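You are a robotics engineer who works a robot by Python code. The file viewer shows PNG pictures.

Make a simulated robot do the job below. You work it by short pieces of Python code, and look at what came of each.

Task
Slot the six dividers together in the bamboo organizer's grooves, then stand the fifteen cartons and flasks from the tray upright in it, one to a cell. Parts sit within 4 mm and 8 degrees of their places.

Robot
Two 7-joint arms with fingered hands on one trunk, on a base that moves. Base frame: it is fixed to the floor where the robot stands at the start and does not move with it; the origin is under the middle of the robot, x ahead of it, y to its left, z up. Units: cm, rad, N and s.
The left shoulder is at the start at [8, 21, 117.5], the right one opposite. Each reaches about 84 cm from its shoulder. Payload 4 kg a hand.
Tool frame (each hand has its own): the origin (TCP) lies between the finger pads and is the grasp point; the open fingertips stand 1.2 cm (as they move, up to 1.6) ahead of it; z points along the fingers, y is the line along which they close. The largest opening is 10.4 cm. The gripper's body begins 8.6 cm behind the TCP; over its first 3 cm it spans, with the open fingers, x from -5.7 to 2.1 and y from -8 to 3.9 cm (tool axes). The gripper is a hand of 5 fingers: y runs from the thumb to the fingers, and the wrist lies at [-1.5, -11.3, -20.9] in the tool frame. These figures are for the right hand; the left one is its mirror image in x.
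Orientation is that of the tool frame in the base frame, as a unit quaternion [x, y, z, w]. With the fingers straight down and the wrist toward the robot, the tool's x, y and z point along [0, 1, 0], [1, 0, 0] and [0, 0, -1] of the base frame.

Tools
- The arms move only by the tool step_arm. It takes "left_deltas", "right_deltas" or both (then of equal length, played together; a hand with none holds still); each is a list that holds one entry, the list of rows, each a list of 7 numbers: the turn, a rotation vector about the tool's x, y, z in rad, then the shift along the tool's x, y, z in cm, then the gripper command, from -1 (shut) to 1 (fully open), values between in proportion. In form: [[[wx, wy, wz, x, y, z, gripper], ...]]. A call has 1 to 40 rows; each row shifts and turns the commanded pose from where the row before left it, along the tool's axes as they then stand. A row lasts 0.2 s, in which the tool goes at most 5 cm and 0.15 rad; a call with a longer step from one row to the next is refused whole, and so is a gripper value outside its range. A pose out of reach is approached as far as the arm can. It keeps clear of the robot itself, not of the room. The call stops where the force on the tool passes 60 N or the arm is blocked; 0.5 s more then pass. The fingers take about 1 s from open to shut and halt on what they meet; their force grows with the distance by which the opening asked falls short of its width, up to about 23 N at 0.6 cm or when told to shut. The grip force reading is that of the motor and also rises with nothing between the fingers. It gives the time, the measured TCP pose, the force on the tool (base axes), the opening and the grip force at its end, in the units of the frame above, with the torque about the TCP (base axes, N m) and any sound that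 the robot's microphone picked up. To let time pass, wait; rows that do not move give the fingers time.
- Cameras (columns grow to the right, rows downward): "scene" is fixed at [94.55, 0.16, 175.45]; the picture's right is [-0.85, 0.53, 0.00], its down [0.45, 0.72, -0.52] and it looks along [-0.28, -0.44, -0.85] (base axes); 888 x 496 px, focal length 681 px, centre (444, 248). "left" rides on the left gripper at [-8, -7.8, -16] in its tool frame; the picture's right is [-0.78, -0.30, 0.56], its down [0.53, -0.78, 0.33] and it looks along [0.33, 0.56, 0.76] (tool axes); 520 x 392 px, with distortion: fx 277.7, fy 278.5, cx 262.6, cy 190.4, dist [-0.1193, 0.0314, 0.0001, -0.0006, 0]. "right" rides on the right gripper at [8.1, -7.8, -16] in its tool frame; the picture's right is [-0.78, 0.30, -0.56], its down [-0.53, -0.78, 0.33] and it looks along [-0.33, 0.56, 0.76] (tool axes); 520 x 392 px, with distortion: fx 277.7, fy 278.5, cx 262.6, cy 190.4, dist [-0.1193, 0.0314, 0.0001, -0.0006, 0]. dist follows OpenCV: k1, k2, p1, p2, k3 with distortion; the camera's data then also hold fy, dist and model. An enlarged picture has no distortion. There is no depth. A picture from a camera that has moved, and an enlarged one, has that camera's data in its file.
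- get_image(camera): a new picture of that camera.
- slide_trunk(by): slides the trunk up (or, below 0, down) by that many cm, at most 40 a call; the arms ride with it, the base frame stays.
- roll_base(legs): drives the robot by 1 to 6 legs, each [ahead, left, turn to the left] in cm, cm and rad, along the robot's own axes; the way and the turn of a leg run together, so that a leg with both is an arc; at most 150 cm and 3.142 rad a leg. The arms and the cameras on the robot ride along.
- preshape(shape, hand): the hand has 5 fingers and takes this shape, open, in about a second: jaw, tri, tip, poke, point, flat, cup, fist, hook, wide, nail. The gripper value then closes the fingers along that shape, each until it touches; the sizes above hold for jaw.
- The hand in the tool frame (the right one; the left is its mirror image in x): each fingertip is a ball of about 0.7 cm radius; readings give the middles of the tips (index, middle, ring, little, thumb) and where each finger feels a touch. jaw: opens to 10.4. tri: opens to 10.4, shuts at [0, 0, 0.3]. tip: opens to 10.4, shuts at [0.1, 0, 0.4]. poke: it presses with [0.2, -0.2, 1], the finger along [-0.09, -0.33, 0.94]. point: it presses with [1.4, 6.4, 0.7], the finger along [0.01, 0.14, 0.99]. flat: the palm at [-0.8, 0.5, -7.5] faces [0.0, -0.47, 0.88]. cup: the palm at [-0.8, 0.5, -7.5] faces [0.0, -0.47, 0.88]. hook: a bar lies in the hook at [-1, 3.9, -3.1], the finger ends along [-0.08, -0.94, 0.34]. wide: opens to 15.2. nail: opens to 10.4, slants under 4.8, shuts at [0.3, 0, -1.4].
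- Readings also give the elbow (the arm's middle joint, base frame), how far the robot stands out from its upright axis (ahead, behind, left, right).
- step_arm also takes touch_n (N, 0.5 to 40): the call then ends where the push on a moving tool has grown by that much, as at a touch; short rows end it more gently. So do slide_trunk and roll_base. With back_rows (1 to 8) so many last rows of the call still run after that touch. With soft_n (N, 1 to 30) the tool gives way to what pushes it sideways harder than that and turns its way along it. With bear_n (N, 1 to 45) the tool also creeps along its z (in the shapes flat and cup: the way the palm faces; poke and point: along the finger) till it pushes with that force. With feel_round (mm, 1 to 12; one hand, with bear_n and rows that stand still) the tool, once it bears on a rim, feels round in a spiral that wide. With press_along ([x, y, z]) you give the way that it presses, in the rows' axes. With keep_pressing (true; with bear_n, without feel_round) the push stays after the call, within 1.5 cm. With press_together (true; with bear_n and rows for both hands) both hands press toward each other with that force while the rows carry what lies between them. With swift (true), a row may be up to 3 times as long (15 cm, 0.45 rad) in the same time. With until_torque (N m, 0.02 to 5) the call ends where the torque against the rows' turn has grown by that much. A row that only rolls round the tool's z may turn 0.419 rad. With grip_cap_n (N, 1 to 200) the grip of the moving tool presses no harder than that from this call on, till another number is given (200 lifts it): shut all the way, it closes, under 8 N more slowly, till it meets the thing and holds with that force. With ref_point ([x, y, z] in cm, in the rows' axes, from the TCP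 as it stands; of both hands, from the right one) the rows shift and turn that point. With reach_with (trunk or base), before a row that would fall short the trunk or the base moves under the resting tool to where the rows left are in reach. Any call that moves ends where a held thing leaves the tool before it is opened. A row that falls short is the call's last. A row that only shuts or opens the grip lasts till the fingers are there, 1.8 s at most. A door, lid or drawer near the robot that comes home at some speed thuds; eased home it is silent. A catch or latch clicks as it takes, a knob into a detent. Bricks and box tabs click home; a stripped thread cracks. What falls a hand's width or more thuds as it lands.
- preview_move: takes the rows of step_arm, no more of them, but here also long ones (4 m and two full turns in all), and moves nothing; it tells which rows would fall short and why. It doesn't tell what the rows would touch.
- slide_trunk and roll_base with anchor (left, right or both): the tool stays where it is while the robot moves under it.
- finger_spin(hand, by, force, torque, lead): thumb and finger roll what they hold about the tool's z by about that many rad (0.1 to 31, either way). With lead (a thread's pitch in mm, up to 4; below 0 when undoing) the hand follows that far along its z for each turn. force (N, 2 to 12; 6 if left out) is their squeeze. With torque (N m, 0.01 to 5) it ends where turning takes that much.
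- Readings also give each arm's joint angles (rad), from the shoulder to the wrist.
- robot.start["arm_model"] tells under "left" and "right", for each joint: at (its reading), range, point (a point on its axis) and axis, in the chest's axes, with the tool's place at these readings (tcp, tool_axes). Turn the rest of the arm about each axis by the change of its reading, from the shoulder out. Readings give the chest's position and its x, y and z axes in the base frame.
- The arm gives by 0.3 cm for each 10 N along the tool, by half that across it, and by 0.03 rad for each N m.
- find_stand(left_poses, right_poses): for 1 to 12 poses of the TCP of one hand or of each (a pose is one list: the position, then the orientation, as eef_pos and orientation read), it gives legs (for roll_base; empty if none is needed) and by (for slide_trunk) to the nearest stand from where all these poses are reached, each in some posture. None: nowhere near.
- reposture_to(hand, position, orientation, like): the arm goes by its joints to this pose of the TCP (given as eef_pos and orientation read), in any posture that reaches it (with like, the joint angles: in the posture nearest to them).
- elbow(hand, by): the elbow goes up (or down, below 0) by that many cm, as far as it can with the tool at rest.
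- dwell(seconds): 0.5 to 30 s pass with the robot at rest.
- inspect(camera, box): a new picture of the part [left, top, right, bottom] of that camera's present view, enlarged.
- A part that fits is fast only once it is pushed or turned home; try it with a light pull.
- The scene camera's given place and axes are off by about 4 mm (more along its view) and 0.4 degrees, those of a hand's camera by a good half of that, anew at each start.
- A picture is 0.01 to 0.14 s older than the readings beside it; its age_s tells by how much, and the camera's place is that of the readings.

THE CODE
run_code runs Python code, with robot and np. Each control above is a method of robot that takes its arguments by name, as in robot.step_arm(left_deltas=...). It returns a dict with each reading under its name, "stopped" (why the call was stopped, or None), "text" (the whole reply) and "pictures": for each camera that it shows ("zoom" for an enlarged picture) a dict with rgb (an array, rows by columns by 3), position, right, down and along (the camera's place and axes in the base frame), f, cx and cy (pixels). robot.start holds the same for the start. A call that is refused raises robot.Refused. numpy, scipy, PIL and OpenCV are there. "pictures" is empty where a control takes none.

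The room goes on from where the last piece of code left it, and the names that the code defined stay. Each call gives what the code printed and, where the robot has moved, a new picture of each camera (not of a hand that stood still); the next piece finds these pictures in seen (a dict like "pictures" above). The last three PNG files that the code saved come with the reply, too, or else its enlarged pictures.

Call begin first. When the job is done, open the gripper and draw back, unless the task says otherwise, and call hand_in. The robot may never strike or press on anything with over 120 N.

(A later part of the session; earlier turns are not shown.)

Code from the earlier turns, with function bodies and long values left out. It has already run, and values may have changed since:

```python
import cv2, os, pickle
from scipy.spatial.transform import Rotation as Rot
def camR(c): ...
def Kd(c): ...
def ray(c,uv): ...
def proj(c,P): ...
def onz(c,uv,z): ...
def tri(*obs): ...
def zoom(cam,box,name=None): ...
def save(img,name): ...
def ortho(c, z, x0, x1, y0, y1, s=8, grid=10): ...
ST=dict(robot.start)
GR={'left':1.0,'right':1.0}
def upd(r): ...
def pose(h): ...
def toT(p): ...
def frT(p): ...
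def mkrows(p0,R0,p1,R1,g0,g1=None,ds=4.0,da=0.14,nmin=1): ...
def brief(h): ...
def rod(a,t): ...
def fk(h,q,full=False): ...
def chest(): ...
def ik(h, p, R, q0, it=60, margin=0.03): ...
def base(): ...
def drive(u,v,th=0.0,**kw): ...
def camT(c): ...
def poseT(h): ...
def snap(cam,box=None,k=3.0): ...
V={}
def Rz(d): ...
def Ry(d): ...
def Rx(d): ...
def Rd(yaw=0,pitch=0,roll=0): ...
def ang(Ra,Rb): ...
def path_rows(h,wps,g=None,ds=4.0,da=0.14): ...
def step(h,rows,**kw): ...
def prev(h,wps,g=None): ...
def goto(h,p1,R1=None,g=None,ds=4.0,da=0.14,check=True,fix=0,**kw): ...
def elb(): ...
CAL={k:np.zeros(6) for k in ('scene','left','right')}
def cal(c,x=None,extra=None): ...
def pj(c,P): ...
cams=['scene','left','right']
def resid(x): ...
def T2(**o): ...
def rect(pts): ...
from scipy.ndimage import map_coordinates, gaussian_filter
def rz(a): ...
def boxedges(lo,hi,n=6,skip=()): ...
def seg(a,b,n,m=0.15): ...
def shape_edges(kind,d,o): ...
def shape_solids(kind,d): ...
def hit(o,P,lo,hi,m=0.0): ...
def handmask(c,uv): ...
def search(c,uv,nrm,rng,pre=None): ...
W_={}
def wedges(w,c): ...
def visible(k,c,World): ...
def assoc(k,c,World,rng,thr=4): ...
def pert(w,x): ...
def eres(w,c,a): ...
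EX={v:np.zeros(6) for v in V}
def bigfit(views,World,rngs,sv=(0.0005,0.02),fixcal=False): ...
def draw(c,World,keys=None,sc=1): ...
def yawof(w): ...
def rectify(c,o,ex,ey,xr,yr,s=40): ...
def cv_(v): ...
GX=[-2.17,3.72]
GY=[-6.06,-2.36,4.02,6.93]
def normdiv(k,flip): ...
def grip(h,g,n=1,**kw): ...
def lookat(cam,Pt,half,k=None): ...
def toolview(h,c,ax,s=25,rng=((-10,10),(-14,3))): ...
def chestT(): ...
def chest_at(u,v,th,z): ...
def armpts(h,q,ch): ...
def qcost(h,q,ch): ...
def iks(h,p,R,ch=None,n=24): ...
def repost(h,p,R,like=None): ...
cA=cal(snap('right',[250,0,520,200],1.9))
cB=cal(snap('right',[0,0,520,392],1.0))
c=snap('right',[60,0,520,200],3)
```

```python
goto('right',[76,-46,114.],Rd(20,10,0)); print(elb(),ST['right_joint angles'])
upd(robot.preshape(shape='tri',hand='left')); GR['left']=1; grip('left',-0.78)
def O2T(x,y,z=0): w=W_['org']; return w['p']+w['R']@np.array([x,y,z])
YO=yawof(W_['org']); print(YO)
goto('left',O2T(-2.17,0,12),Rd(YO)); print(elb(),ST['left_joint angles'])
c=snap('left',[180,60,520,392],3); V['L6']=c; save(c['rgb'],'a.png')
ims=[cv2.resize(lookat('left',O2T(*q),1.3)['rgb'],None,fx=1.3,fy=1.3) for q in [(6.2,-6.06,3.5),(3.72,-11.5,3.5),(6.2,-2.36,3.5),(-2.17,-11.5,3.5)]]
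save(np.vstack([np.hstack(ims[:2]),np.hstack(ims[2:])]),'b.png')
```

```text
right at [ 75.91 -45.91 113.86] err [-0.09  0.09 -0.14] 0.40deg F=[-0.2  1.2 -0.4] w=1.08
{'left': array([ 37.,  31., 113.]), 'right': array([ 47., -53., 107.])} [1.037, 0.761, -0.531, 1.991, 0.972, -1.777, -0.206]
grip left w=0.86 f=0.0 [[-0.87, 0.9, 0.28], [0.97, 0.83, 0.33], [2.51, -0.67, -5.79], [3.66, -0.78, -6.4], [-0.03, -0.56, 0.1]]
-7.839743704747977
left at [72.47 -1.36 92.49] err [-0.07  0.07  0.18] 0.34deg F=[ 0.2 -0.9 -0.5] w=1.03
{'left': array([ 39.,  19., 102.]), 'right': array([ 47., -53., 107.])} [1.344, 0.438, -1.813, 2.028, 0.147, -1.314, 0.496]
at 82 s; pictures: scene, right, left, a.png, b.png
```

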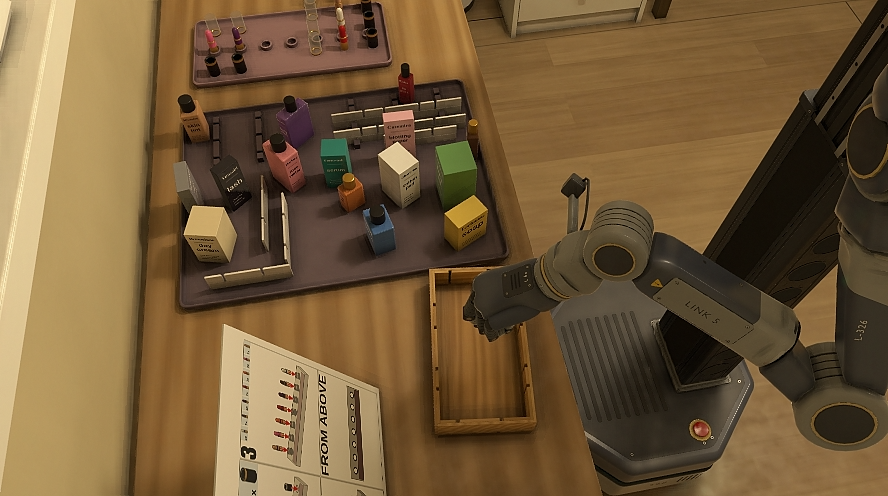

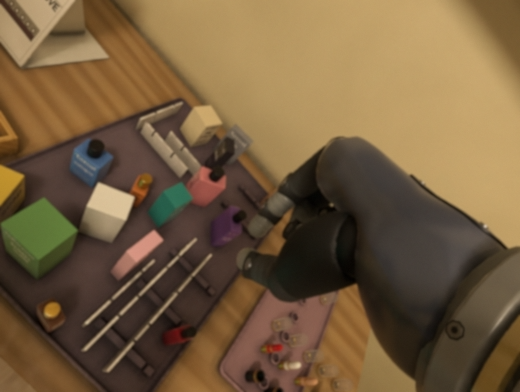

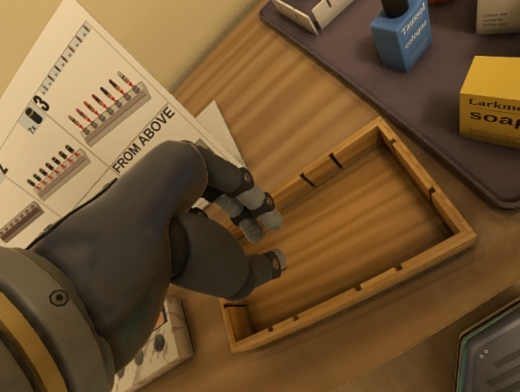

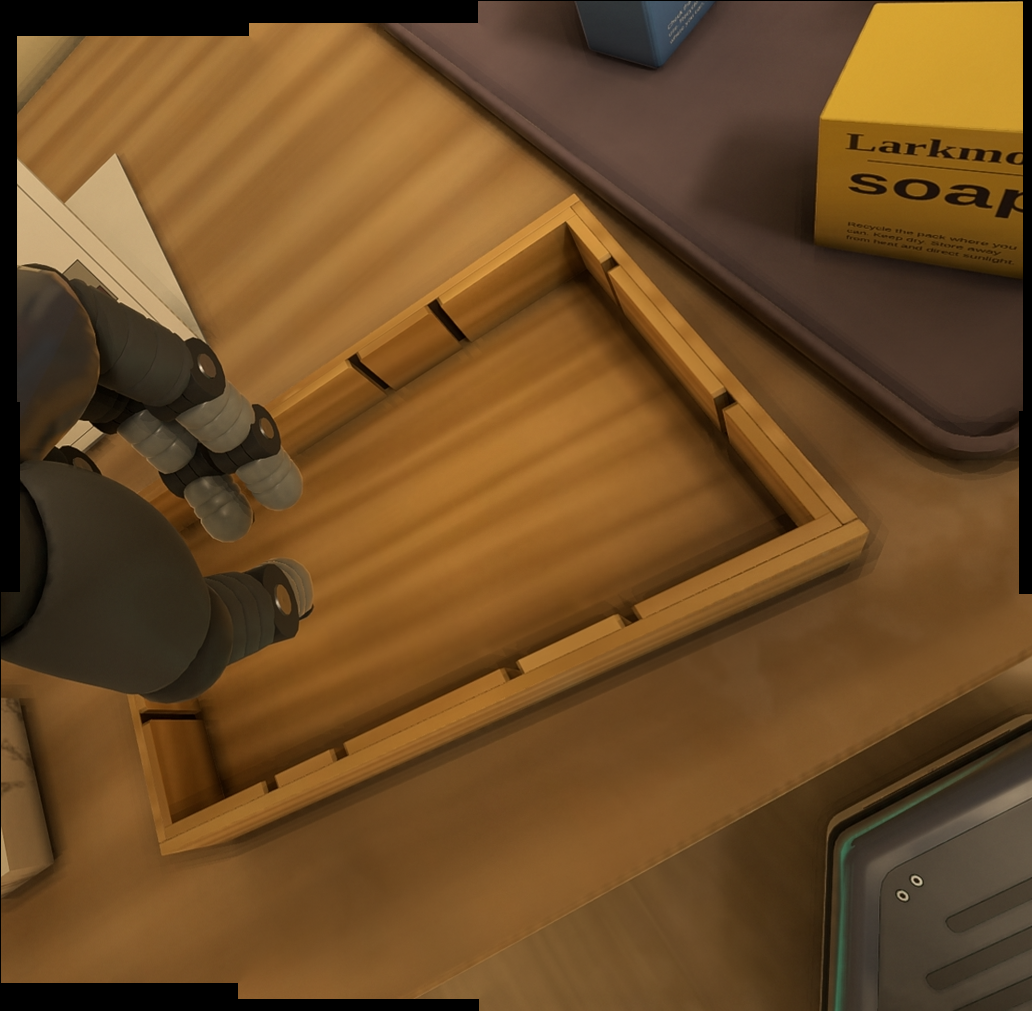

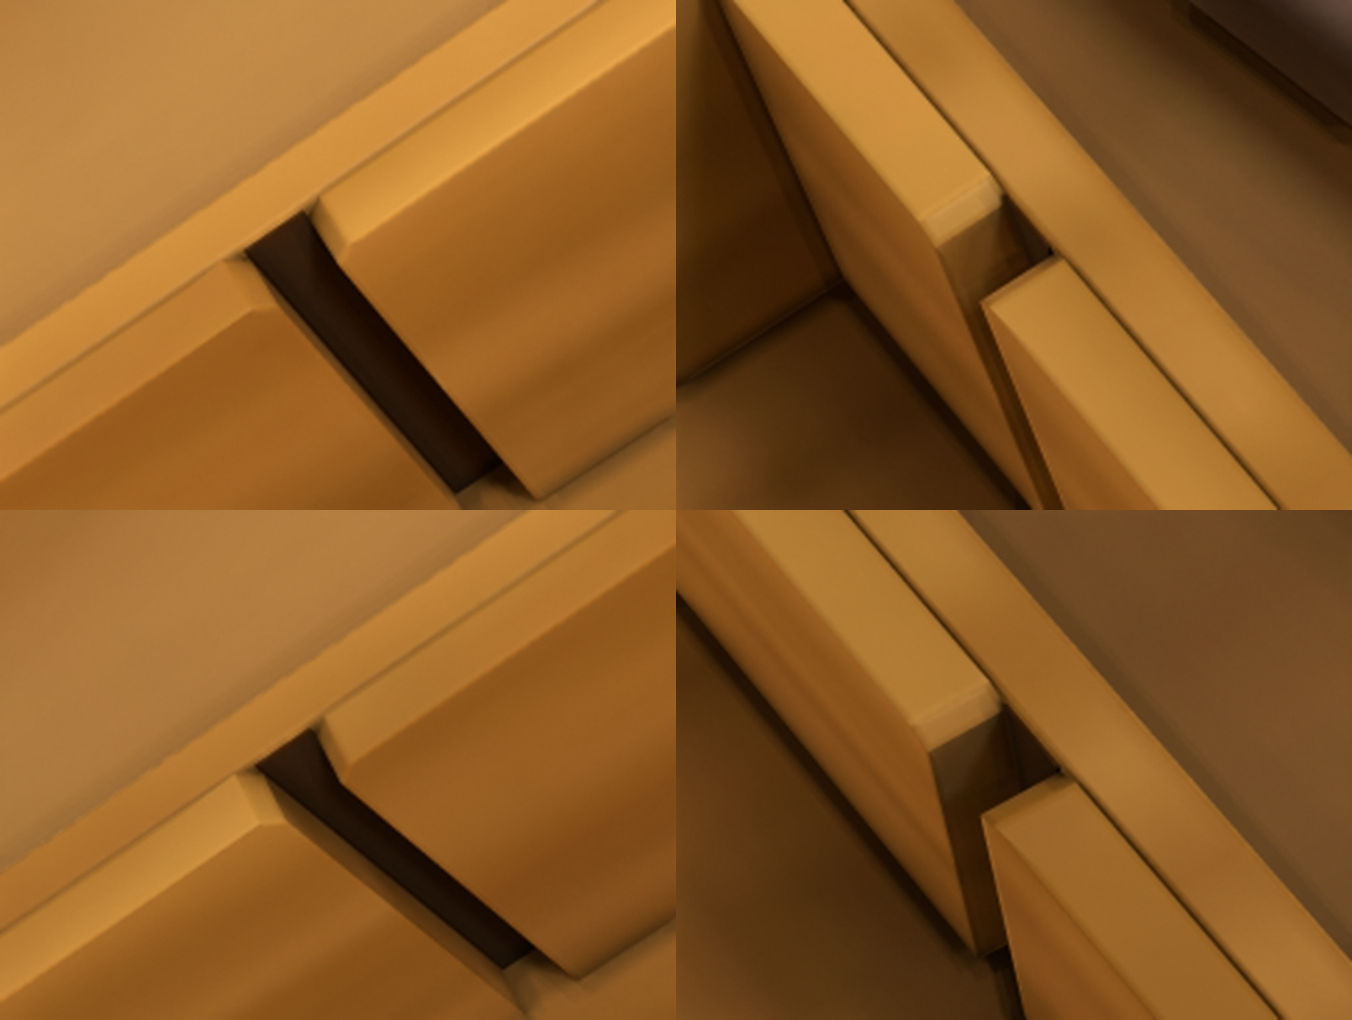

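```python
def caps_(a,b,ra,rb,n=4):
    t=np.linspace(0,1,n)[:,None]; return np.c_[np.array(a)+(np.array(b)-np.array(a))*t,ra+(rb-ra)*t]
def chain(pts,rs):
    return np.concatenate([caps_(pts[i],pts[i+1],rs[i],rs[i+1],max(2,int(np.linalg.norm(np.subtract(pts[i],pts[i+1]))/0.5)+1)) for i in range(len(pts)-1)])
def handpts(h,shape,w,body=True):
    a=w/2+0.72; A=[0.7,0.88,1.75,3.3,5.9]; I=lambda v: float(np.interp(a,A,v))
    S=[]
    xi=[0.87,0.95,1.05,1.1] if shape!='tip' else [0,0.2,0.45,1.0]
    if shape=='jaw': xi=[0.6,0.7,0.9,1.1]
    S.append(chain([(xi[0],a,0.4),(xi[1],I([1.45,1.65,2.8,4.2,6.1]),I([-1.05,-1.05,-1.05,-1.1,-1.3])),(xi[2],I([2.3,2.45,3.45,4.5,5.6]),I([-3.55,-3.55,-3.55,-3.7,-4.1])),(xi[3],3.2,-8.2)],[0.72,0.76,0.83,0.9]))
    mid=[(a,0.4),(I([2.35,2.55,3.55,4.9,6.7]),I([-0.55,-0.55,-0.6,-0.7,-1.1])),(I([3.85,4.0,4.95,5.8,6.6]),I([-3.1,-3.1,-3.3,-3.6,-4.0])),(3.5,-8.4)]
    if shape!='tip': S.append(chain([(-0.9,)+m for m in mid],[0.72,0.78,0.85,0.9]))
    else: S.append(chain([(-0.9,-0.4,-4.7),(-1.1,0.5,-3.1),(-1.15,3.4,-3.0),(-1.0,3.5,-8.4)],[0.72,0.78,0.85,0.9]))
    if shape=='jaw':
        S.append(chain([(x,m[0],m[1]-0.3) for x,m in zip([-2.75,-2.85,-3,-3],mid)],[0.72,0.76,0.83,0.9]))
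        S.append(chain([(x,m[0]-0.2,m[1]-dz) for x,m,dz in zip([-4.25,-4.5,-4.8,-5],mid,[1.6,1.6,1.2,0])],[0.7,0.7,0.75,0.8]))
    else:
        S.append(chain([(-2.5,-0.7,-5.5),(-2.8,0.2,-3.7),(-3.1,2.8,-3.5),(-3.0,3.3,-8.2)],[0.72,0.76,0.83,0.9]))
        S.append(chain([(-3.65,-0.8,-6.2),(-4.2,0,-4.7),(-4.8,2.2,-4.4),(-5.0,2.8,-8.3)],[0.7,0.7,0.75,0.8]))
    S.append(chain([(0,-a,0.28),(0.05,-I([1.55,1.75,2.7,4.0,5.8]),-1.7),(0.2,-I([2.8,2.9,3.5,4.1,4.7]),-5.1),(0.3,-I([2.6,2.6,2.8,3.0,3.4]),-7.0),(0.3,-2.6,-10)],[0.76,0.82,1.0,1.45,1.3]))
    if body:
        for x in (-4.2,-2.6,-1,0.6): S.append(chain([(x,2.8,-8.8),(x*0.9,-1,-11),(x*0.6-0.5,-5,-13.5)],[1.2,1.7,2.3]))
        S.append(chain([(-1.5,-6,-14.3),(-1.5,-11.3,-20.9)],[3.4,5.3]))
        S.append(chain([(8.6,-8.5,-17),(8.6,-8.6,-17.1)],[2.7,2.7])); S.append(chain([(8.6,-8.5,-17),(1,-9,-18)],[1,1]))
    S=np.concatenate(S)
    if h=='left': S[:,0]*=-1
    return S
OBST={}
def obst(name,lo,hi,R=np.eye(3),p=np.zeros(3)): OBST[name]=(np.array(p,float),R,np.array(lo,float),np.array(hi,float))
obst('table',[63.4,-120,70],[126,60,80.4]); obst('wall',[125,-150,0],[140,100,250]); obst('shelf',[102,-90,135],[126,40,190])
obst('stand',[0,0,0],[3,42,31],Ry(30),[89.5,0,80.3]); obst('holder',[72,15,80],[84,42,84]); obst('lipsticks',[72,-90,80],[112,-64,95])
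for u_ in (72.0,80.0,88.0): obst('comb%g'%u_,[u_-.5,-54.3,80.5],[u_+.5,-43.3,81.7])
def sdbox(q,lo,hi):
    d=np.maximum(np.array(lo)-q,q-np.array(hi)); return np.linalg.norm(np.maximum(d,0),axis=1)+np.minimum(d.max(1),0)
def sdpart(w,X):
    q=(X-w['p'])@w['R']; d=w['d']
    if w['kind']=='flask':
        a=np.hypot(q[:,0],q[:,1])-d[4]; b=np.maximum(q[:,2]-d[3],d[2]-q[:,2])
        return np.minimum(sdbox(q,[-d[0]/2,-d[1]/2,0],[d[0]/2,d[1]/2,d[2]]),np.hypot(np.maximum(a,0),np.maximum(b,0))+np.minimum(np.maximum(a,b),0))
    return np.min([sdbox(q,lo,hi) for lo,hi in shape_solids(w['kind'],d)],0)
def clear(h,shape,w,p,R,skip=(),World=None,top=3,S=None):
    World=World or W_; S=handpts(h,shape,w) if S is None else S; X=S[:,:3]@R.T+p; o=[]
    for k,wd in World.items():
        if k not in skip: o.append((round(float((sdpart(wd,X)-S[:,3]).min()),2),k))
    for k,(pp,RR,lo,hi) in OBST.items():
        if k not in skip: o.append((round(float((sdbox((X-pp)@RR,lo,hi)-S[:,3]).min()),2),k))
    return sorted(o)[:top]
# richer organizer edges
_se=shape_edges
def shape_edges(kind,d,o):
    if kind!='org': return _se(kind,d,o)
    W,L,H,w,fl=d[:5]; gx=d[5:7]; gy=d[7:11]; gw=d[11]
    p,t,ok=_se(kind,d,o); ok=ok&(p[:,2]>0.1); Ps=[p];Ts=[t];Ok=[ok]
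    def add(a,b,n,v,m=0.15): q,tt=seg(a,b,n,m); Ps.append(q);Ts.append(tt);Ok.append(np.full(n,v))
    xi,yi=W/2-w,L/2-w
    for s in (-1,1):
        fv=s*(s*xi-o[0])/np.linalg.norm(o-[s*xi,0,H])
        e=[-yi]+list(gy)+[yi]
        for i in range(5): add((s*xi,e[i]+0.4,H),(s*xi,e[i+1]-0.4,H),4,True,0.05)
        for g in gy:
            for sg in (-1,1): add((s*xi,g+sg*gw/2,H-0.4),(s*xi,g+sg*gw/2,1.0),4,fv>0.15 and sg*(o[1]-g)>-0.1*abs(o[0]-s*xi),0.05)
            add((s*(xi+w/2),g-0.1,H),(s*(xi+w/2),g+0.1,H),1,True)
        fv=s*(s*yi-o[1])/np.linalg.norm(o-[0,s*yi,H]); e=[-xi]+list(gx)+[xi]
        for i in range(3): add((e[i]+0.4,s*yi,H),(e[i+1]-0.4,s*yi,H),4,True,0.05)
        for g in gx:
            for sg in (-1,1): add((g+sg*gw/2,s*yi,H-0.4),(g+sg*gw/2,s*yi,1.0),4,fv>0.15 and sg*(o[0]-g)>-0.1*abs(o[1]-s*yi),0.05)
            add((g-0.1,s*(yi+w/2),H),(g+0.1,s*(yi+w/2),H),1,True)
    return np.concatenate(Ps),np.concatenate(Ts),np.concatenate(Ok)
W_['org']['d']=np.r_[W_['org']['d'][:5],GX,GY,0.38]
def handspheres():
    out=[]
    for h in ('left','right'):
        p,R=poseT(h); S=handpts(h,ST[h+'_shape'] if ST[h+'_shape'] in ('tri','tip','jaw') else 'jaw',ST[h+'_gripper_width']); S=S[(S[:,2]>-14.5)|(np.abs(S[:,0])<2)]
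        X=np.c_[S[:,:3]@R.T+p,S[:,3]+0.12]; a=armpts(h,ST[h+'_joint angles'],chestT())
        out.append((h,X,chain([a[1],a[3],a[5]],[6,5.5,5])[::3]))
    return out
_hm=handmask
def handmask(c,uv):
    if 'hs' not in c: return _hm(c,uv)
    v=np.c_[(uv[:,0]-c['cx'])/c['f'],(uv[:,1]-c['cy'])/c['f'],np.ones(len(uv))]@np.array([c['right'],c['down'],c['along']]); v/=np.linalg.norm(v,axis=1)[:,None]
    X=np.concatenate([x if h==c['cam'] else np.r_[x,a] for h,x,a in c['hs']]); q=X[:,:3]-c['position']; t=v@q.T
    return ((((q*q).sum(1)-t*t)<X[:,3]**2)&(t>0)).any(1)
_snap=snap
def snap(cam,box=None,k=3.0):
    c=_snap(cam,box,k); c['hs']=handspheres(); c['pose']={h:poseT(h) for h in ('left','right')}; return c
V['L6']['hs']=handspheres()
EX['L6']=np.zeros(6)
bigfit(list(V),W_,[6,4,3,3],sv=(0.0015,0.06))
for k in cams: print(k,np.degrees(CAL[k][:3]),CAL[k][3:])
for v in V: print(v,np.degrees(EX[v][:3]),EX[v][3:])
for k,w in W_.items(): print(k,w['p'],round(yawof(w),2),w['d'])
im=draw(cv_('L6'),W_); c=cv_('L6')
for x in c['hs'][0][1]:
    q=(x[:3]-c['position'])@c['along']
    if q>8: cv2.circle(im,tuple(pj(c,x[:3]).astype(int).tolist()),int(c['f']*(x[3]-.12)/q),(0,255,0),1)
save(im,'a.png'); save(draw(cv_('L5'),W_),'b.png')
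```

```text
6 6050 0.1980232035250919
4 6033 0.18609741391047788
3 6016 0.17694678904457223
3 6016 0.17252707689578675
scene [-0.276  0.283  0.077] [0.492 0.361 0.062]
left [ 0.102 -0.126  0.243] [-0.036 -0.14  -0.251]
right [0.009 0.187 0.054] [ 0.021 -0.047  0.049]
L1 [-0.08   0.009  0.032] [ 0.029 -0.093 -0.011]
S1 [-0.013  0.013  0.004] [0.007 0.005 0.001]
R1 [-0.011 -0.027 -0.097] [-0.049  0.002  0.061]
L2 [-0.003 -0.024 -0.039] [-0.046  0.054  0.03 ]
R2 [-0.01  -0.001  0.016] [ 0.037 -0.03  -0.072]
L3 [ 0.031 -0.027  0.039] [-0.061 -0.02  -0.016]
R3 [ 0.026 -0.048 -0.01 ] [ 0.017  0.024 -0.002]
L4 [-0.066 -0.055 -0.039] [ 0.018  0.063 -0.007]
L5 [ 0.046  0.043 -0.007] [0.047 0.025 0.032]
R4 [-0.029  0.069  0.031] [-0.028 -0.008 -0.058]
R5 [0.026 0.016 0.062] [0.024 0.012 0.071]
L6 [0.077 0.049 0.025] [ 0.012 -0.031 -0.031]
cream [112.507 -26.684  80.58 ] 166.15 [4.946 5.356 7.922]
green [ 72.746 -30.459  80.58 ] -176.32 [5.343 5.856 9.949]
white [ 81.741 -32.292  80.58 ] -149.16 [4.05  5.352 9.535]
teal [ 91.715 -37.107  80.58 ] 172.35 [4.036 3.549 8.525]
yellow [ 72.669 -22.028  80.58 ] -152.71 [5.839 3.541 6.95 ]
pink [ 80.577 -40.131  80.58 ] 178.64 [ 4.95   1.952 10.525]
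black [108.935 -35.39   80.58 ] -140.87 [3.999 1.916 9.911]
grey [115.638 -34.784  80.58 ] -82.97 [5.84  1.915 9.305]
tint [115.441 -51.46   80.58 ] -177.51 [3.125 3.593 6.9   9.155 1.149]
purple [ 97.935 -47.107  80.581] -140.2 [ 5.379  2.303  8.173 10.382  0.912]
rose [100.283 -38.422  80.58 ] -144.01 [ 3.142  5.367  8.746 10.958  1.153]
orange [ 90.024 -31.522  80.58 ] -152.43 [3.547 2.376 5.171 7.337 0.974]
blue [ 86.36  -23.313  80.58 ] -167.26 [3.537 4.958 6.617 8.743 1.163]
red [ 77.546 -53.129  80.58 ] 146.59 [2.29  1.989 6.514 8.786 0.738]
brown [ 68.226 -38.667  80.58 ] -101.54 [3.161 1.988 6.07  8.169 0.784]
s1 [107.275 -19.33   80.58 ] 0.14 [12.85   0.326  3.588 -2.17   3.72 ]
s2 [101.262 -26.841  80.58 ] 89.28 [12.826  0.339  3.589 -2.17   3.72 ]
s3 [104.504 -30.984  80.579] -91.52 [12.838  0.338  3.582 -2.17   3.72 ]
s4 [ 76.737 -42.462  80.58 ] -0.0 [12.866  0.329  3.59  -2.17   3.72 ]
l1 [ 79.918 -44.773  80.58 ] 0.11 [23.457  0.329  3.591 -6.06  -2.36   4.02   6.93 ]
l2 [ 79.928 -48.762  80.58 ] -179.87 [23.457  0.333  3.593 -6.06  -2.36   4.02   6.93 ]
org [74.642 -1.71  80.311] -7.81 [13.786 24.393  4.034  0.792  0.5   -2.149  3.752 -6.049 -2.349  4.043  6.951  0.363]
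at 82 s; pictures: a.png, b.png
```

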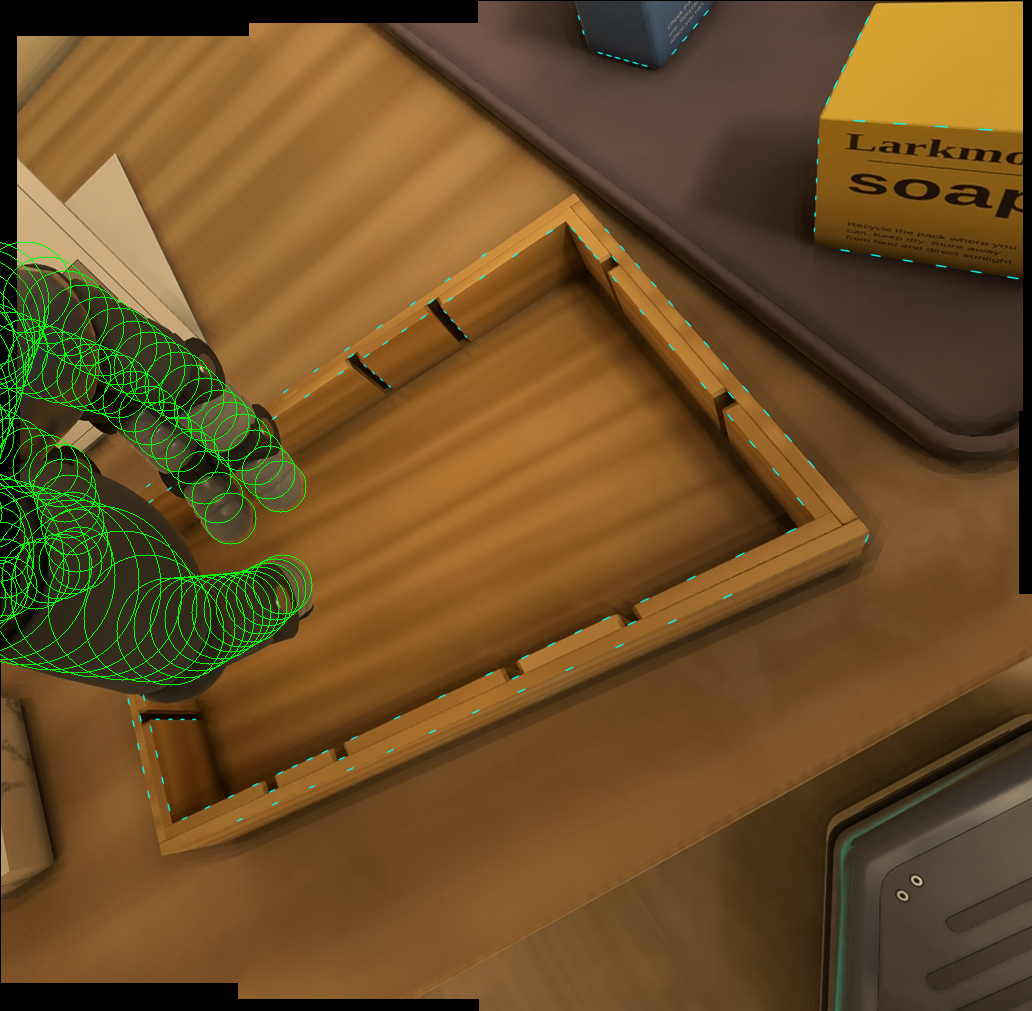

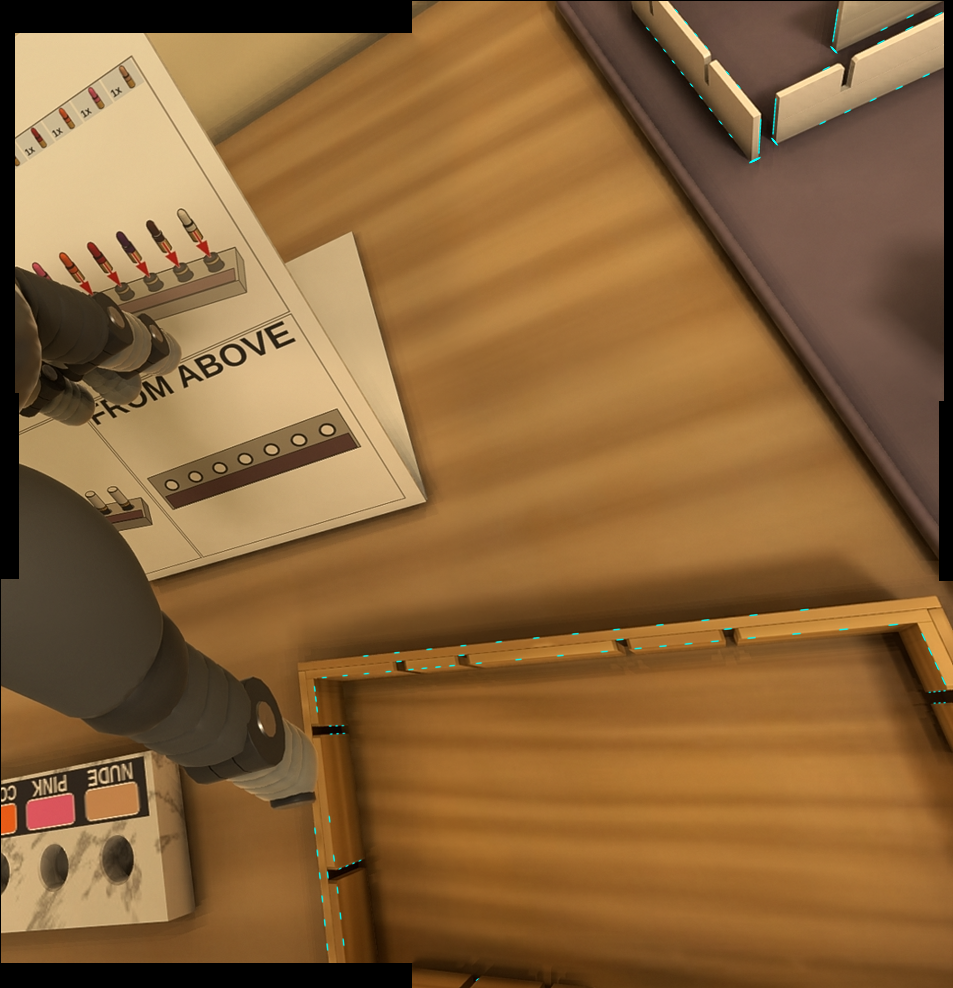

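```python
GX=[-2.15,3.75]; GY=[-6.05,-2.35,4.05,6.95]
for k in W_:
    if W_[k]['kind']=='div': W_[k]['d']=np.array([12.84,0.32,3.59]+GX) if k[0]=='s' else np.array([23.45,0.32,3.59]+GY)
W_['org']['d'][5:11]=GX+GY
CAL['scene']=CAL['scene']+EX['S1']; EX['S1']=np.zeros(6)
ZT=80.58
def track(views,free,World=None,rngs=(10,6,4,3,3),flat=(),sv=(0.0012,0.05),use=None,sp=(0.5,0.1),verbose=True):
    """views: raw snaps; free: parts whose pose is fitted (those in flat: x, y, yaw only). Returns calibrated views."""
    World=World or W_; keys=list(use or World); keys+=[k for k in free if k not in keys]
    n=6*(len(free)+len(views)); ex=[np.zeros(6) for v in views]; w0={k:dict(World[k]) for k in free}
    for v in views:
        if 'sm' not in v: v['sm']=gaussian_filter(np.sqrt(v['rgb'].astype(np.float32)*255),(0.7,0.7,0))
    for rng in rngs:
        cs=[cal(v,extra=e) for v,e in zip(views,ex)]
        A={(k,j):assoc(k,cs[j],World,rng) for k in keys for j in range(len(views))}
        for it in range(2):
            cs=[cal(v,extra=e) for v,e in zip(views,ex)]
            cp=[[cal(v,extra=e+np.eye(6)[i]*1e-4) for i in range(6)] for v,e in zip(views,ex)]
            H=np.zeros((n,n));g=np.zeros(n);st={}
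            for (k,j),a in A.items():
                if a is None: continue
                w=World[k];c=cs[j]; r=eres(w,c,a); Pp=wedges(w,c)[0][a[0]]
                J=np.array([(((pj(cp[j][i],Pp)-a[2])*a[1]).sum(1)-r)/1e-4 for i in range(6)]).T; ii=6*(len(free)+j)+np.arange(6)
                if k in free:
                    m=6+len(w['d']); J=np.c_[np.array([(eres(pert(w,np.eye(m)[i]*1e-4),c,a)-r)/1e-4 for i in range(6)]).T,J]; ii=np.r_[6*free.index(k)+np.arange(6),ii]
                wt=a[3]/(1+(r/max(0.6,rng/4))**2)
                H[np.ix_(ii,ii)]+=J.T@(J*wt[:,None]); g[ii]+=J.T@(r*wt); st[(k,j)]=r
            for a_,k in enumerate(free):
                val=np.r_[World[k]['p']-w0[k]['p'],Rot.from_matrix(World[k]['R']@w0[k]['R'].T).as_rotvec()]
                s=np.r_[[sp[0]]*3,[sp[1]]*3].astype(float)
                if k in flat: s[[2,3,4]]=1e-5
                i=6*a_+np.arange(6); H[i,i]+=1/s**2; g[i]+=val/s**2
            for j,v in enumerate(views):
                s=np.r_[[sv[0]]*3,[sv[1]]*3] if v['cam']!='scene' else np.r_[[2e-5]*3,[1e-3]*3]
                i=6*(len(free)+j)+np.arange(6); H[i,i]+=1/s**2; g[i]+=ex[j]/s**2
            dx=-np.linalg.solve(H,g)
            for a_,k in enumerate(free): World[k]=pert(World[k],np.r_[dx[6*a_:6*a_+6],np.zeros(len(World[k]['d']))])
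            ex=[e+dx[6*(len(free)+j):][:6] for j,e in enumerate(ex)]
    C=np.sqrt(np.diag(np.linalg.inv(H)))*0.6
    if verbose:
        for a_,k in enumerate(free):
            print('  fit',k,' '.join('%s:%d/%d'%(views[j]['cam'],(abs(st[(k,j)])<1).sum(),len(st[(k,j)])) for j in range(len(views)) if (k,j) in st),'moved',np.round(World[k]['p']-w0[k]['p'],2),np.round(np.degrees(Rot.from_matrix(World[k]['R']@w0[k]['R'].T).as_rotvec()),1),'sd %.3f %.2fdeg'%(C[6*a_:6*a_+3].max(),np.degrees(C[6*a_+3:6*a_+6].max())))
    out=[cal(v,extra=e) for v,e in zip(views,ex)]
    for v,c in zip(views,out):
        if v['cam']!='scene':
            c0=cal(v); p,R=v['pose'][v['cam']]; dR=camR(c)@camR(c0).T
            c['tool']=(c['position']+dR@(p-c0['position']),dR@R)
    return out
def rel(p,R,p2,R2): return np.round(p2-p,3),np.round(np.degrees(Rot.from_matrix(R2@R.T).as_rotvec()),2)
def nudge(h,d=(0,0,0),w=(0,0,0),ref=None,ds=1.0,da=0.05,hold=0,**kw):
    """shift by d and turn by w (rad, table axes) about ref, relative to the present command"""
    p,R=poseT(h); dR=Rot.from_rotvec(w).as_matrix(); ref=p if ref is None else np.asarray(ref)
    rows=mkrows(p,R,ref+dR@(p-ref)+np.asarray(d,float),dR@R,GR[h],ds=ds,da=da)+[[0,0,0,0,0,0,GR[h]]]*hold
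    return step(h,rows,**kw)
def truepose(h,box=[250,90,500,370]):
    c=track([snap(h,box,2)],[],rngs=(5,3,3))[0]; return c['tool']
last=truepose('left'); print('vs reading',rel(*poseT('left'),*last))
for d,w in [((0,0,0),(0,0,0)),((0.05,0,0),(0,0,0)),((0.1,0,0),(0,0,0)),((0,0.1,0),(0,0,0)),((0,-0.05,0),(0,0,0)),((0,0,0),(0,0,0.005)),((0,0,0),(0,0,-0.01)),((0,0,-1),(0,0,0)),((0,0,-2),(0,0,0)),((0,0,3),(0,0,0))]:
    p0=poseT('left'); nudge('left',d,w); t=truepose('left'); print(d,np.round(np.degrees(w),2),'true',*rel(*last,*t),'read',*rel(*p0,*poseT('left'))); last=t
```

```text
vs reading (array([ 0.019, -0.065,  0.035]), array([-0.02, -0.02, -0.07]))
(0, 0, 0) [0. 0. 0.] true [-0.005  0.01   0.006] [ 0.  0. -0.] read [-0.004  0.009  0.01 ] [0. 0. 0.]
(0.05, 0, 0) [0. 0. 0.] true [ 0.012 -0.013 -0.022] [0. 0. 0.] read [ 0.017 -0.015 -0.03 ] [0. 0. 0.]
(0.1, 0, 0) [0. 0. 0.] true [ 0.125  0.148 -0.046] [0.06 0.02 0.08] read [0.133 0.044 0.01 ] [0. 0. 0.]
(0, 0.1, 0) [0. 0. 0.] true [-0.075 -0.011 -0.176] [ 0.02  0.08 -0.04] read [ 0.008 -0.019 -0.1  ] [0. 0. 0.]
(0, -0.05, 0) [0. 0. 0.] true [0.006 0.016 0.011] [ 0. -0.  0.] read [0.005 0.013 0.01 ] [0. 0. 0.]
(0, 0, 0) [0.   0.   0.29] true [ 0.177 -0.226  0.302] [-0.05 -0.11  0.05] read [ 0.066 -0.189  0.17 ] [0. 0. 0.]
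(0, 0, 0) [ 0.    0.   -0.57] true [ 0.014  0.047 -0.159] [-0.2  -0.04  0.13] read [-0.023  0.109 -0.15 ] [-0.16 -0.02  0.16]
(0, 0, -1) [0. 0. 0.] true [ 0.013  0.012 -1.099] [ 0.14  0.14 -0.04] read [ 0.039 -0.07  -1.03 ] [ 0.07  0.09 -0.  ]
(0, 0, -2) [0. 0. 0.] true [ 0.1    0.151 -2.015] [-0.03 -0.03  0.02] read [ 0.067  0.179 -2.05 ] [0. 0. 0.]
(0, 0, 3) [0. 0. 0.] true [-0.24   0.314  3.17 ] [ 0.05  0.   -0.  ] read [-0.219  0.245  3.16 ] [0. 0. 0.]
at 87 s; pictures: scene, 284_zoom.png, 286_zoom.png, 287_zoom.png
```

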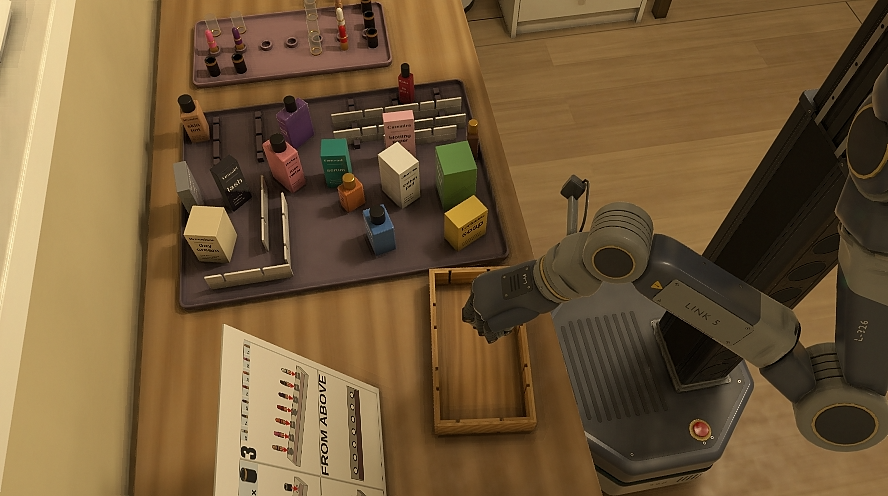

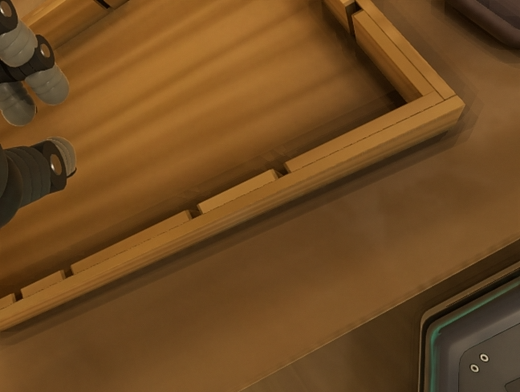

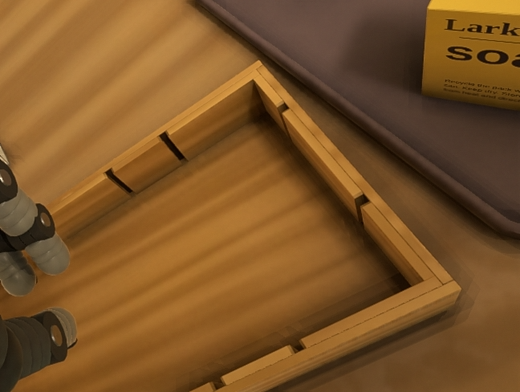

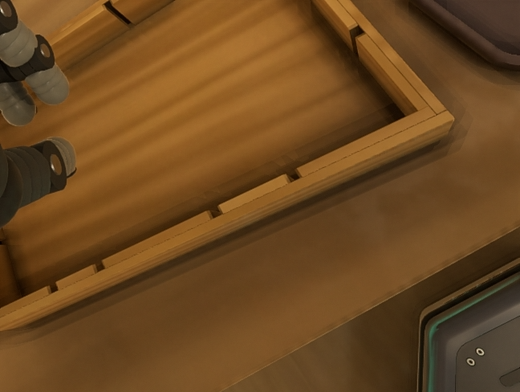

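```python
def poseC(h):
    """finer orientation from the camera's data"""
    c=camT(robot.get_image(camera=h)['pictures'][h]); return c
p0,R0_=truepose('left')
def rep(tag,h='left'):
    t=truepose(h); print(tag,'true',*rel(p0,R0_,*t),'read',*rel(p0,R0_,*poseT(h)),ST[h+'_joint angles'],ST['time_s'])
for i in range(5):
    nudge('left',w=(0,0,0.005)); rep('yaw %.2f'%np.degrees(0.005*(i+1)))
upd(robot.dwell(seconds=3)); rep('dwell')
nudge('left',hold=10); rep('hold')
for i in range(4):
    nudge('left',d=(0,0.1,0),hold=5); rep('v %.2f'%(0.1*(i+1)))
```

```text
yaw 0.29 true [-0.017 -0.175  0.034] [-0.05  0.03  0.03] read [ 0.027 -0.195 -0.017] [-0.07  0.03  0.04] [1.335, 0.44, -1.796, 2.021, 0.155, -1.312, 0.489] 87.7
yaw 0.57 true [-0.025 -0.192  0.026] [ 0.04 -0.04 -0.12] read [ 0.022 -0.208 -0.027] [ 0.02 -0.04 -0.12] [1.335, 0.44, -1.798, 2.021, 0.155, -1.312, 0.489] 88.0
yaw 0.86 true [ 0.111 -0.26  -0.093] [-0.15  0.06  0.41] read [ 0.009 -0.256 -0.067] [-0.16  0.1   0.45] [1.333, 0.435, -1.796, 2.019, 0.145, -1.318, 0.497] 88.4
yaw 1.15 true [ 0.25  -0.37  -0.105] [-0.23 -0.36  0.68] read [ 0.145 -0.298 -0.087] [-0.18 -0.31  0.71] [1.342, 0.433, -1.806, 2.023, 0.136, -1.314, 0.504] 89.1
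yaw 1.43 true [ 0.034 -0.285 -0.029] [-0.12 -0.06  1.37] read [ 0.041 -0.308 -0.047] [-0.13 -0.06  1.38] [1.339, 0.428, -1.806, 2.025, 0.126, -1.321, 0.511] 89.7
dwell true [ 0.055 -0.288 -0.047] [-0.1  -0.23  1.21] read [ 0.05  -0.304 -0.067] [-0.11 -0.22  1.22] [1.339, 0.428, -1.806, 2.023, 0.127, -1.321, 0.511] 92.7
hold true [ 0.055 -0.287 -0.047] [-0.1  -0.23  1.21] read [ 0.05  -0.304 -0.067] [-0.11 -0.22  1.22] [1.339, 0.428, -1.806, 2.023, 0.126, -1.321, 0.511] 94.9
v 0.10 true [ 0.159 -0.135 -0.053] [-0.07 -0.24  1.16] read [ 0.114 -0.17  -0.027] [-0.11 -0.22  1.22] [1.344, 0.429, -1.808, 2.025, 0.129, -1.321, 0.51] 96.2
v 0.20 true [ 0.007 -0.092  0.004] [-0.08 -0.25  1.16] read [-0.048 -0.117 -0.007] [-0.11 -0.22  1.22] [1.346, 0.431, -1.81, 2.025, 0.131, -1.318, 0.51] 97.5
v 0.30 true [ 0.034 -0.014 -0.284] [-0.1  -0.16  1.13] read [ 0.02   0.008 -0.137] [-0.11 -0.22  1.22] [1.347, 0.433, -1.81, 2.023, 0.133, -1.316, 0.508] 98.8
v 0.40 true [0.14  0.019 0.016] [-0.07 -0.2   1.22] read [ 0.143 -0.029  0.053] [-0.11 -0.22  1.22] [1.347, 0.435, -1.806, 2.023, 0.136, -1.318, 0.506] 100.1
at 100 s; pictures: scene, 320_zoom.png, 322_zoom.png, 323_zoom.png
```

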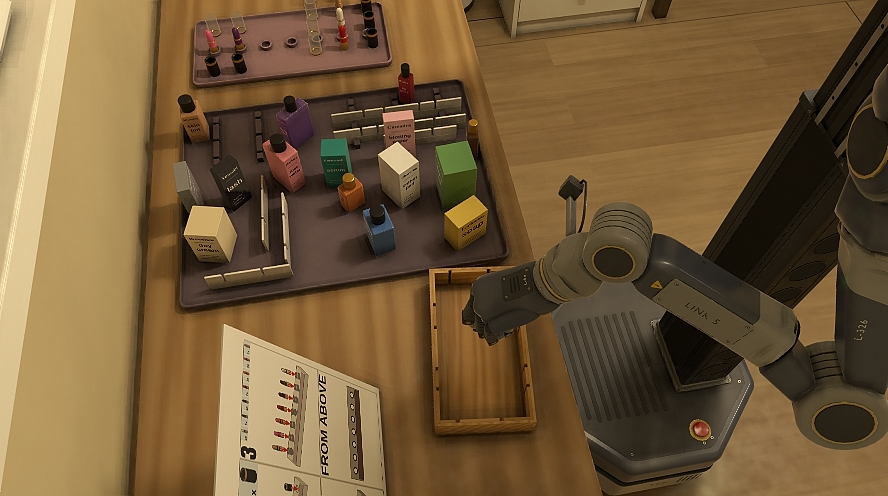

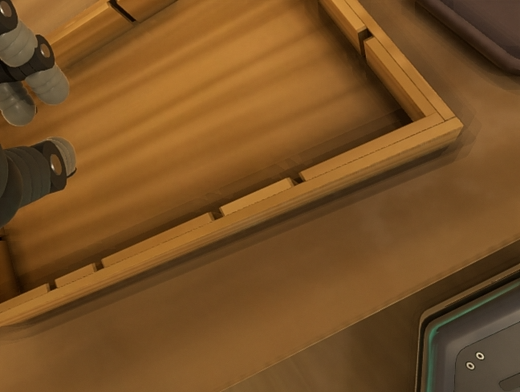

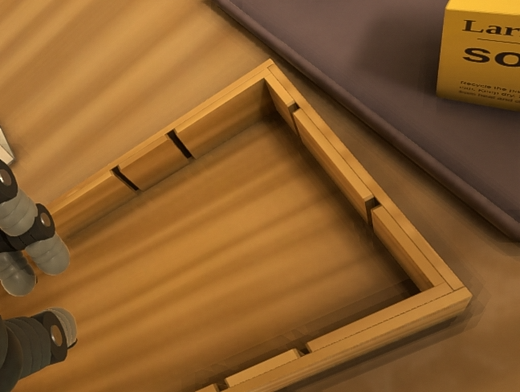

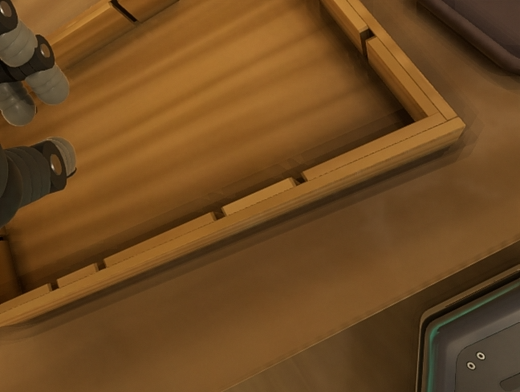

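```python
goto('left',[70,14,106],Rd(-10))
for k,h,yaw in [('l2','right',90),('l1','left',-90)]:
    w=W_[k]
    for X in [-4.2,-1,0,0.8,2.4,5.5]:
        p=w['p']+w['R']@[X,0,3.59-0.25]
        print(k,X,np.round(p,1),clear(h,'tri',1.1,p,Rd(yaw),skip=[k],top=4))
for k,h,yaw in [('s1','right',90),('s4','right',90),('s3','right',-1.5),('s2','left',-0.7)]:
    w=W_[k]
    for X in [-4.2,-0.8,0,0.8,2.2,5.2]:
        p=w['p']+w['R']@[X,0,3.59-0.25]
        print(k,X,np.round(p,1),clear(h,'tri',1.1,p,Rd(yaw),skip=[k,'l1','l2'],top=4))
```

```text
left at [ 70.01  13.97 105.87] err [ 0.01 -0.03 -0.13] 0.28deg F=[-0.5  0.3 -0.8] w=1.03
l2 -4.2 [ 84.1 -48.8  83.9] [(0.11, 'l1'), (2.35, 'comb88'), (2.4, 'table'), (2.58, 'comb80')]
l2 -1 [ 80.9 -48.8  83.9] [(0.11, 'l1'), (1.1, 'comb80'), (1.38, 'red'), (2.1, 's4')]
l2 0 [ 79.9 -48.8  83.9] [(0.11, 'l1'), (0.68, 'red'), (1.13, 'comb80'), (2.1, 's4')]
l2 0.8 [ 79.1 -48.8  83.9] [(0.06, 'red'), (0.11, 'l1'), (1.1, 'comb80'), (2.11, 's4')]
l2 2.4 [ 77.5 -48.8  83.9] [(-0.53, 'red'), (0.11, 'l1'), (1.39, 'comb80'), (2.11, 's4')]
l2 5.5 [ 74.4 -48.8  83.9] [(0.11, 'l1'), (1.39, 'comb72'), (1.58, 'red'), (2.12, 's4')]
l1 -4.2 [ 75.7 -44.8  83.9] [(-0.16, 's4'), (0.11, 'l2'), (1.41, 'pink'), (1.67, 'red')]
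l1 -1 [ 78.9 -44.8  83.9] [(-0.46, 'pink'), (-0.16, 's4'), (0.11, 'l2'), (1.1, 'comb80')]
l1 0 [ 79.9 -44.8  83.9] [(-0.48, 'pink'), (-0.16, 's4'), (0.11, 'l2'), (1.13, 'comb80')]
l1 0.8 [ 80.7 -44.8  83.9] [(-0.5, 'pink'), (-0.16, 's4'), (0.11, 'l2'), (1.1, 'comb80')]
l1 2.4 [ 82.3 -44.8  83.9] [(-0.54, 'pink'), (-0.16, 's4'), (0.11, 'l2'), (1.33, 'comb80')]
l1 5.5 [ 85.4 -44.8  83.9] [(0.11, 'l2'), (0.83, 'pink'), (1.45, 'comb88'), (1.53, 's4')]
s1 -4.2 [103.1 -19.3  83.9] [(0.79, 's2'), (2.4, 'table'), (2.87, 's3'), (4.67, 'cream')]
s1 -0.8 [106.5 -19.3  83.9] [(2.4, 'table'), (2.92, 's3'), (3.08, 'cream'), (4.01, 's2')]
s1 0 [107.3 -19.3  83.9] [(2.4, 'table'), (2.84, 'cream'), (3.33, 's3'), (4.72, 's2')]
s1 0.8 [108.1 -19.3  83.9] [(2.08, 'cream'), (2.4, 'table'), (3.84, 's3'), (5.45, 's2')]
s1 2.2 [109.5 -19.3  83.9] [(0.85, 'cream'), (2.4, 'table'), (4.89, 's3'), (6.77, 's2')]
s1 5.2 [112.5 -19.3  83.9] [(0.44, 'cream'), (2.4, 'table'), (5.72, 'wall'), (7.28, 'grey')]
s4 -4.2 [ 72.5 -42.5  83.9] [(-0.16, 'pink'), (1.18, 'comb72'), (1.63, 'brown'), (2.4, 'table')]
s4 -0.8 [ 75.9 -42.5  83.9] [(-1.7, 'pink'), (2.4, 'table'), (3.07, 'comb72'), (3.13, 'comb80')]
s4 0 [ 76.7 -42.5  83.9] [(-1.72, 'pink'), (2.4, 'table'), (2.62, 'comb80'), (3.18, 'white')]
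s4 0.8 [ 77.5 -42.5  83.9] [(-1.74, 'pink'), (2.0, 'comb80'), (2.4, 'table'), (2.94, 'white')]
s4 2.2 [ 78.9 -42.5  83.9] [(-1.77, 'pink'), (1.26, 'comb80'), (2.01, 'white'), (2.4, 'table')]
s4 5.2 [ 81.9 -42.5  83.9] [(-1.74, 'pink'), (1.65, 'comb80'), (1.97, 'white'), (2.33, 'teal')]
s3 -4.2 [104.6 -26.8  83.9] [(-0.2, 'cream'), (0.75, 's2'), (2.26, 'black'), (2.4, 'table')]
s3 -0.8 [104.5 -30.2  83.9] [(-0.3, 'black'), (0.7, 's2'), (1.17, 'cream'), (2.4, 'table')]
s3 0 [104.5 -31.   83.9] [(-0.8, 'black'), (0.69, 's2'), (1.52, 'cream'), (2.4, 'table')]
s3 0.8 [104.5 -31.8  83.9] [(-0.56, 'black'), (0.68, 's2'), (2.05, 'cream'), (2.28, 'rose')]
s3 2.2 [104.4 -33.2  83.9] [(-1.13, 'black'), (0.67, 's2'), (1.44, 'rose'), (2.4, 'table')]
s3 5.2 [104.4 -36.2  83.9] [(-0.9, 'black'), (-0.34, 'rose'), (2.37, 's2'), (2.4, 'table')]
s2 -4.2 [101.2 -31.   83.9] [(-0.42, 's3'), (2.4, 'table'), (3.11, 'rose'), (3.25, 'cream')]
s2 -0.8 [101.3 -27.6  83.9] [(-0.4, 's3'), (2.4, 'table'), (3.27, 'cream'), (4.6, 's1')]
s2 0 [101.3 -26.8  83.9] [(-0.4, 's3'), (2.4, 'table'), (3.45, 'cream'), (4.13, 's1')]
s2 0.8 [101.3 -26.   83.9] [(-0.39, 's3'), (2.4, 'table'), (3.63, 'cream'), (3.76, 's1')]
s2 2.2 [101.3 -24.6  83.9] [(0.1, 's3'), (2.4, 'table'), (3.03, 's1'), (3.95, 'cream')]
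s2 5.2 [101.3 -21.6  83.9] [(0.51, 's1'), (1.58, 's3'), (2.4, 'table'), (4.82, 'cream')]
at 102 s; pictures: scene, left
```

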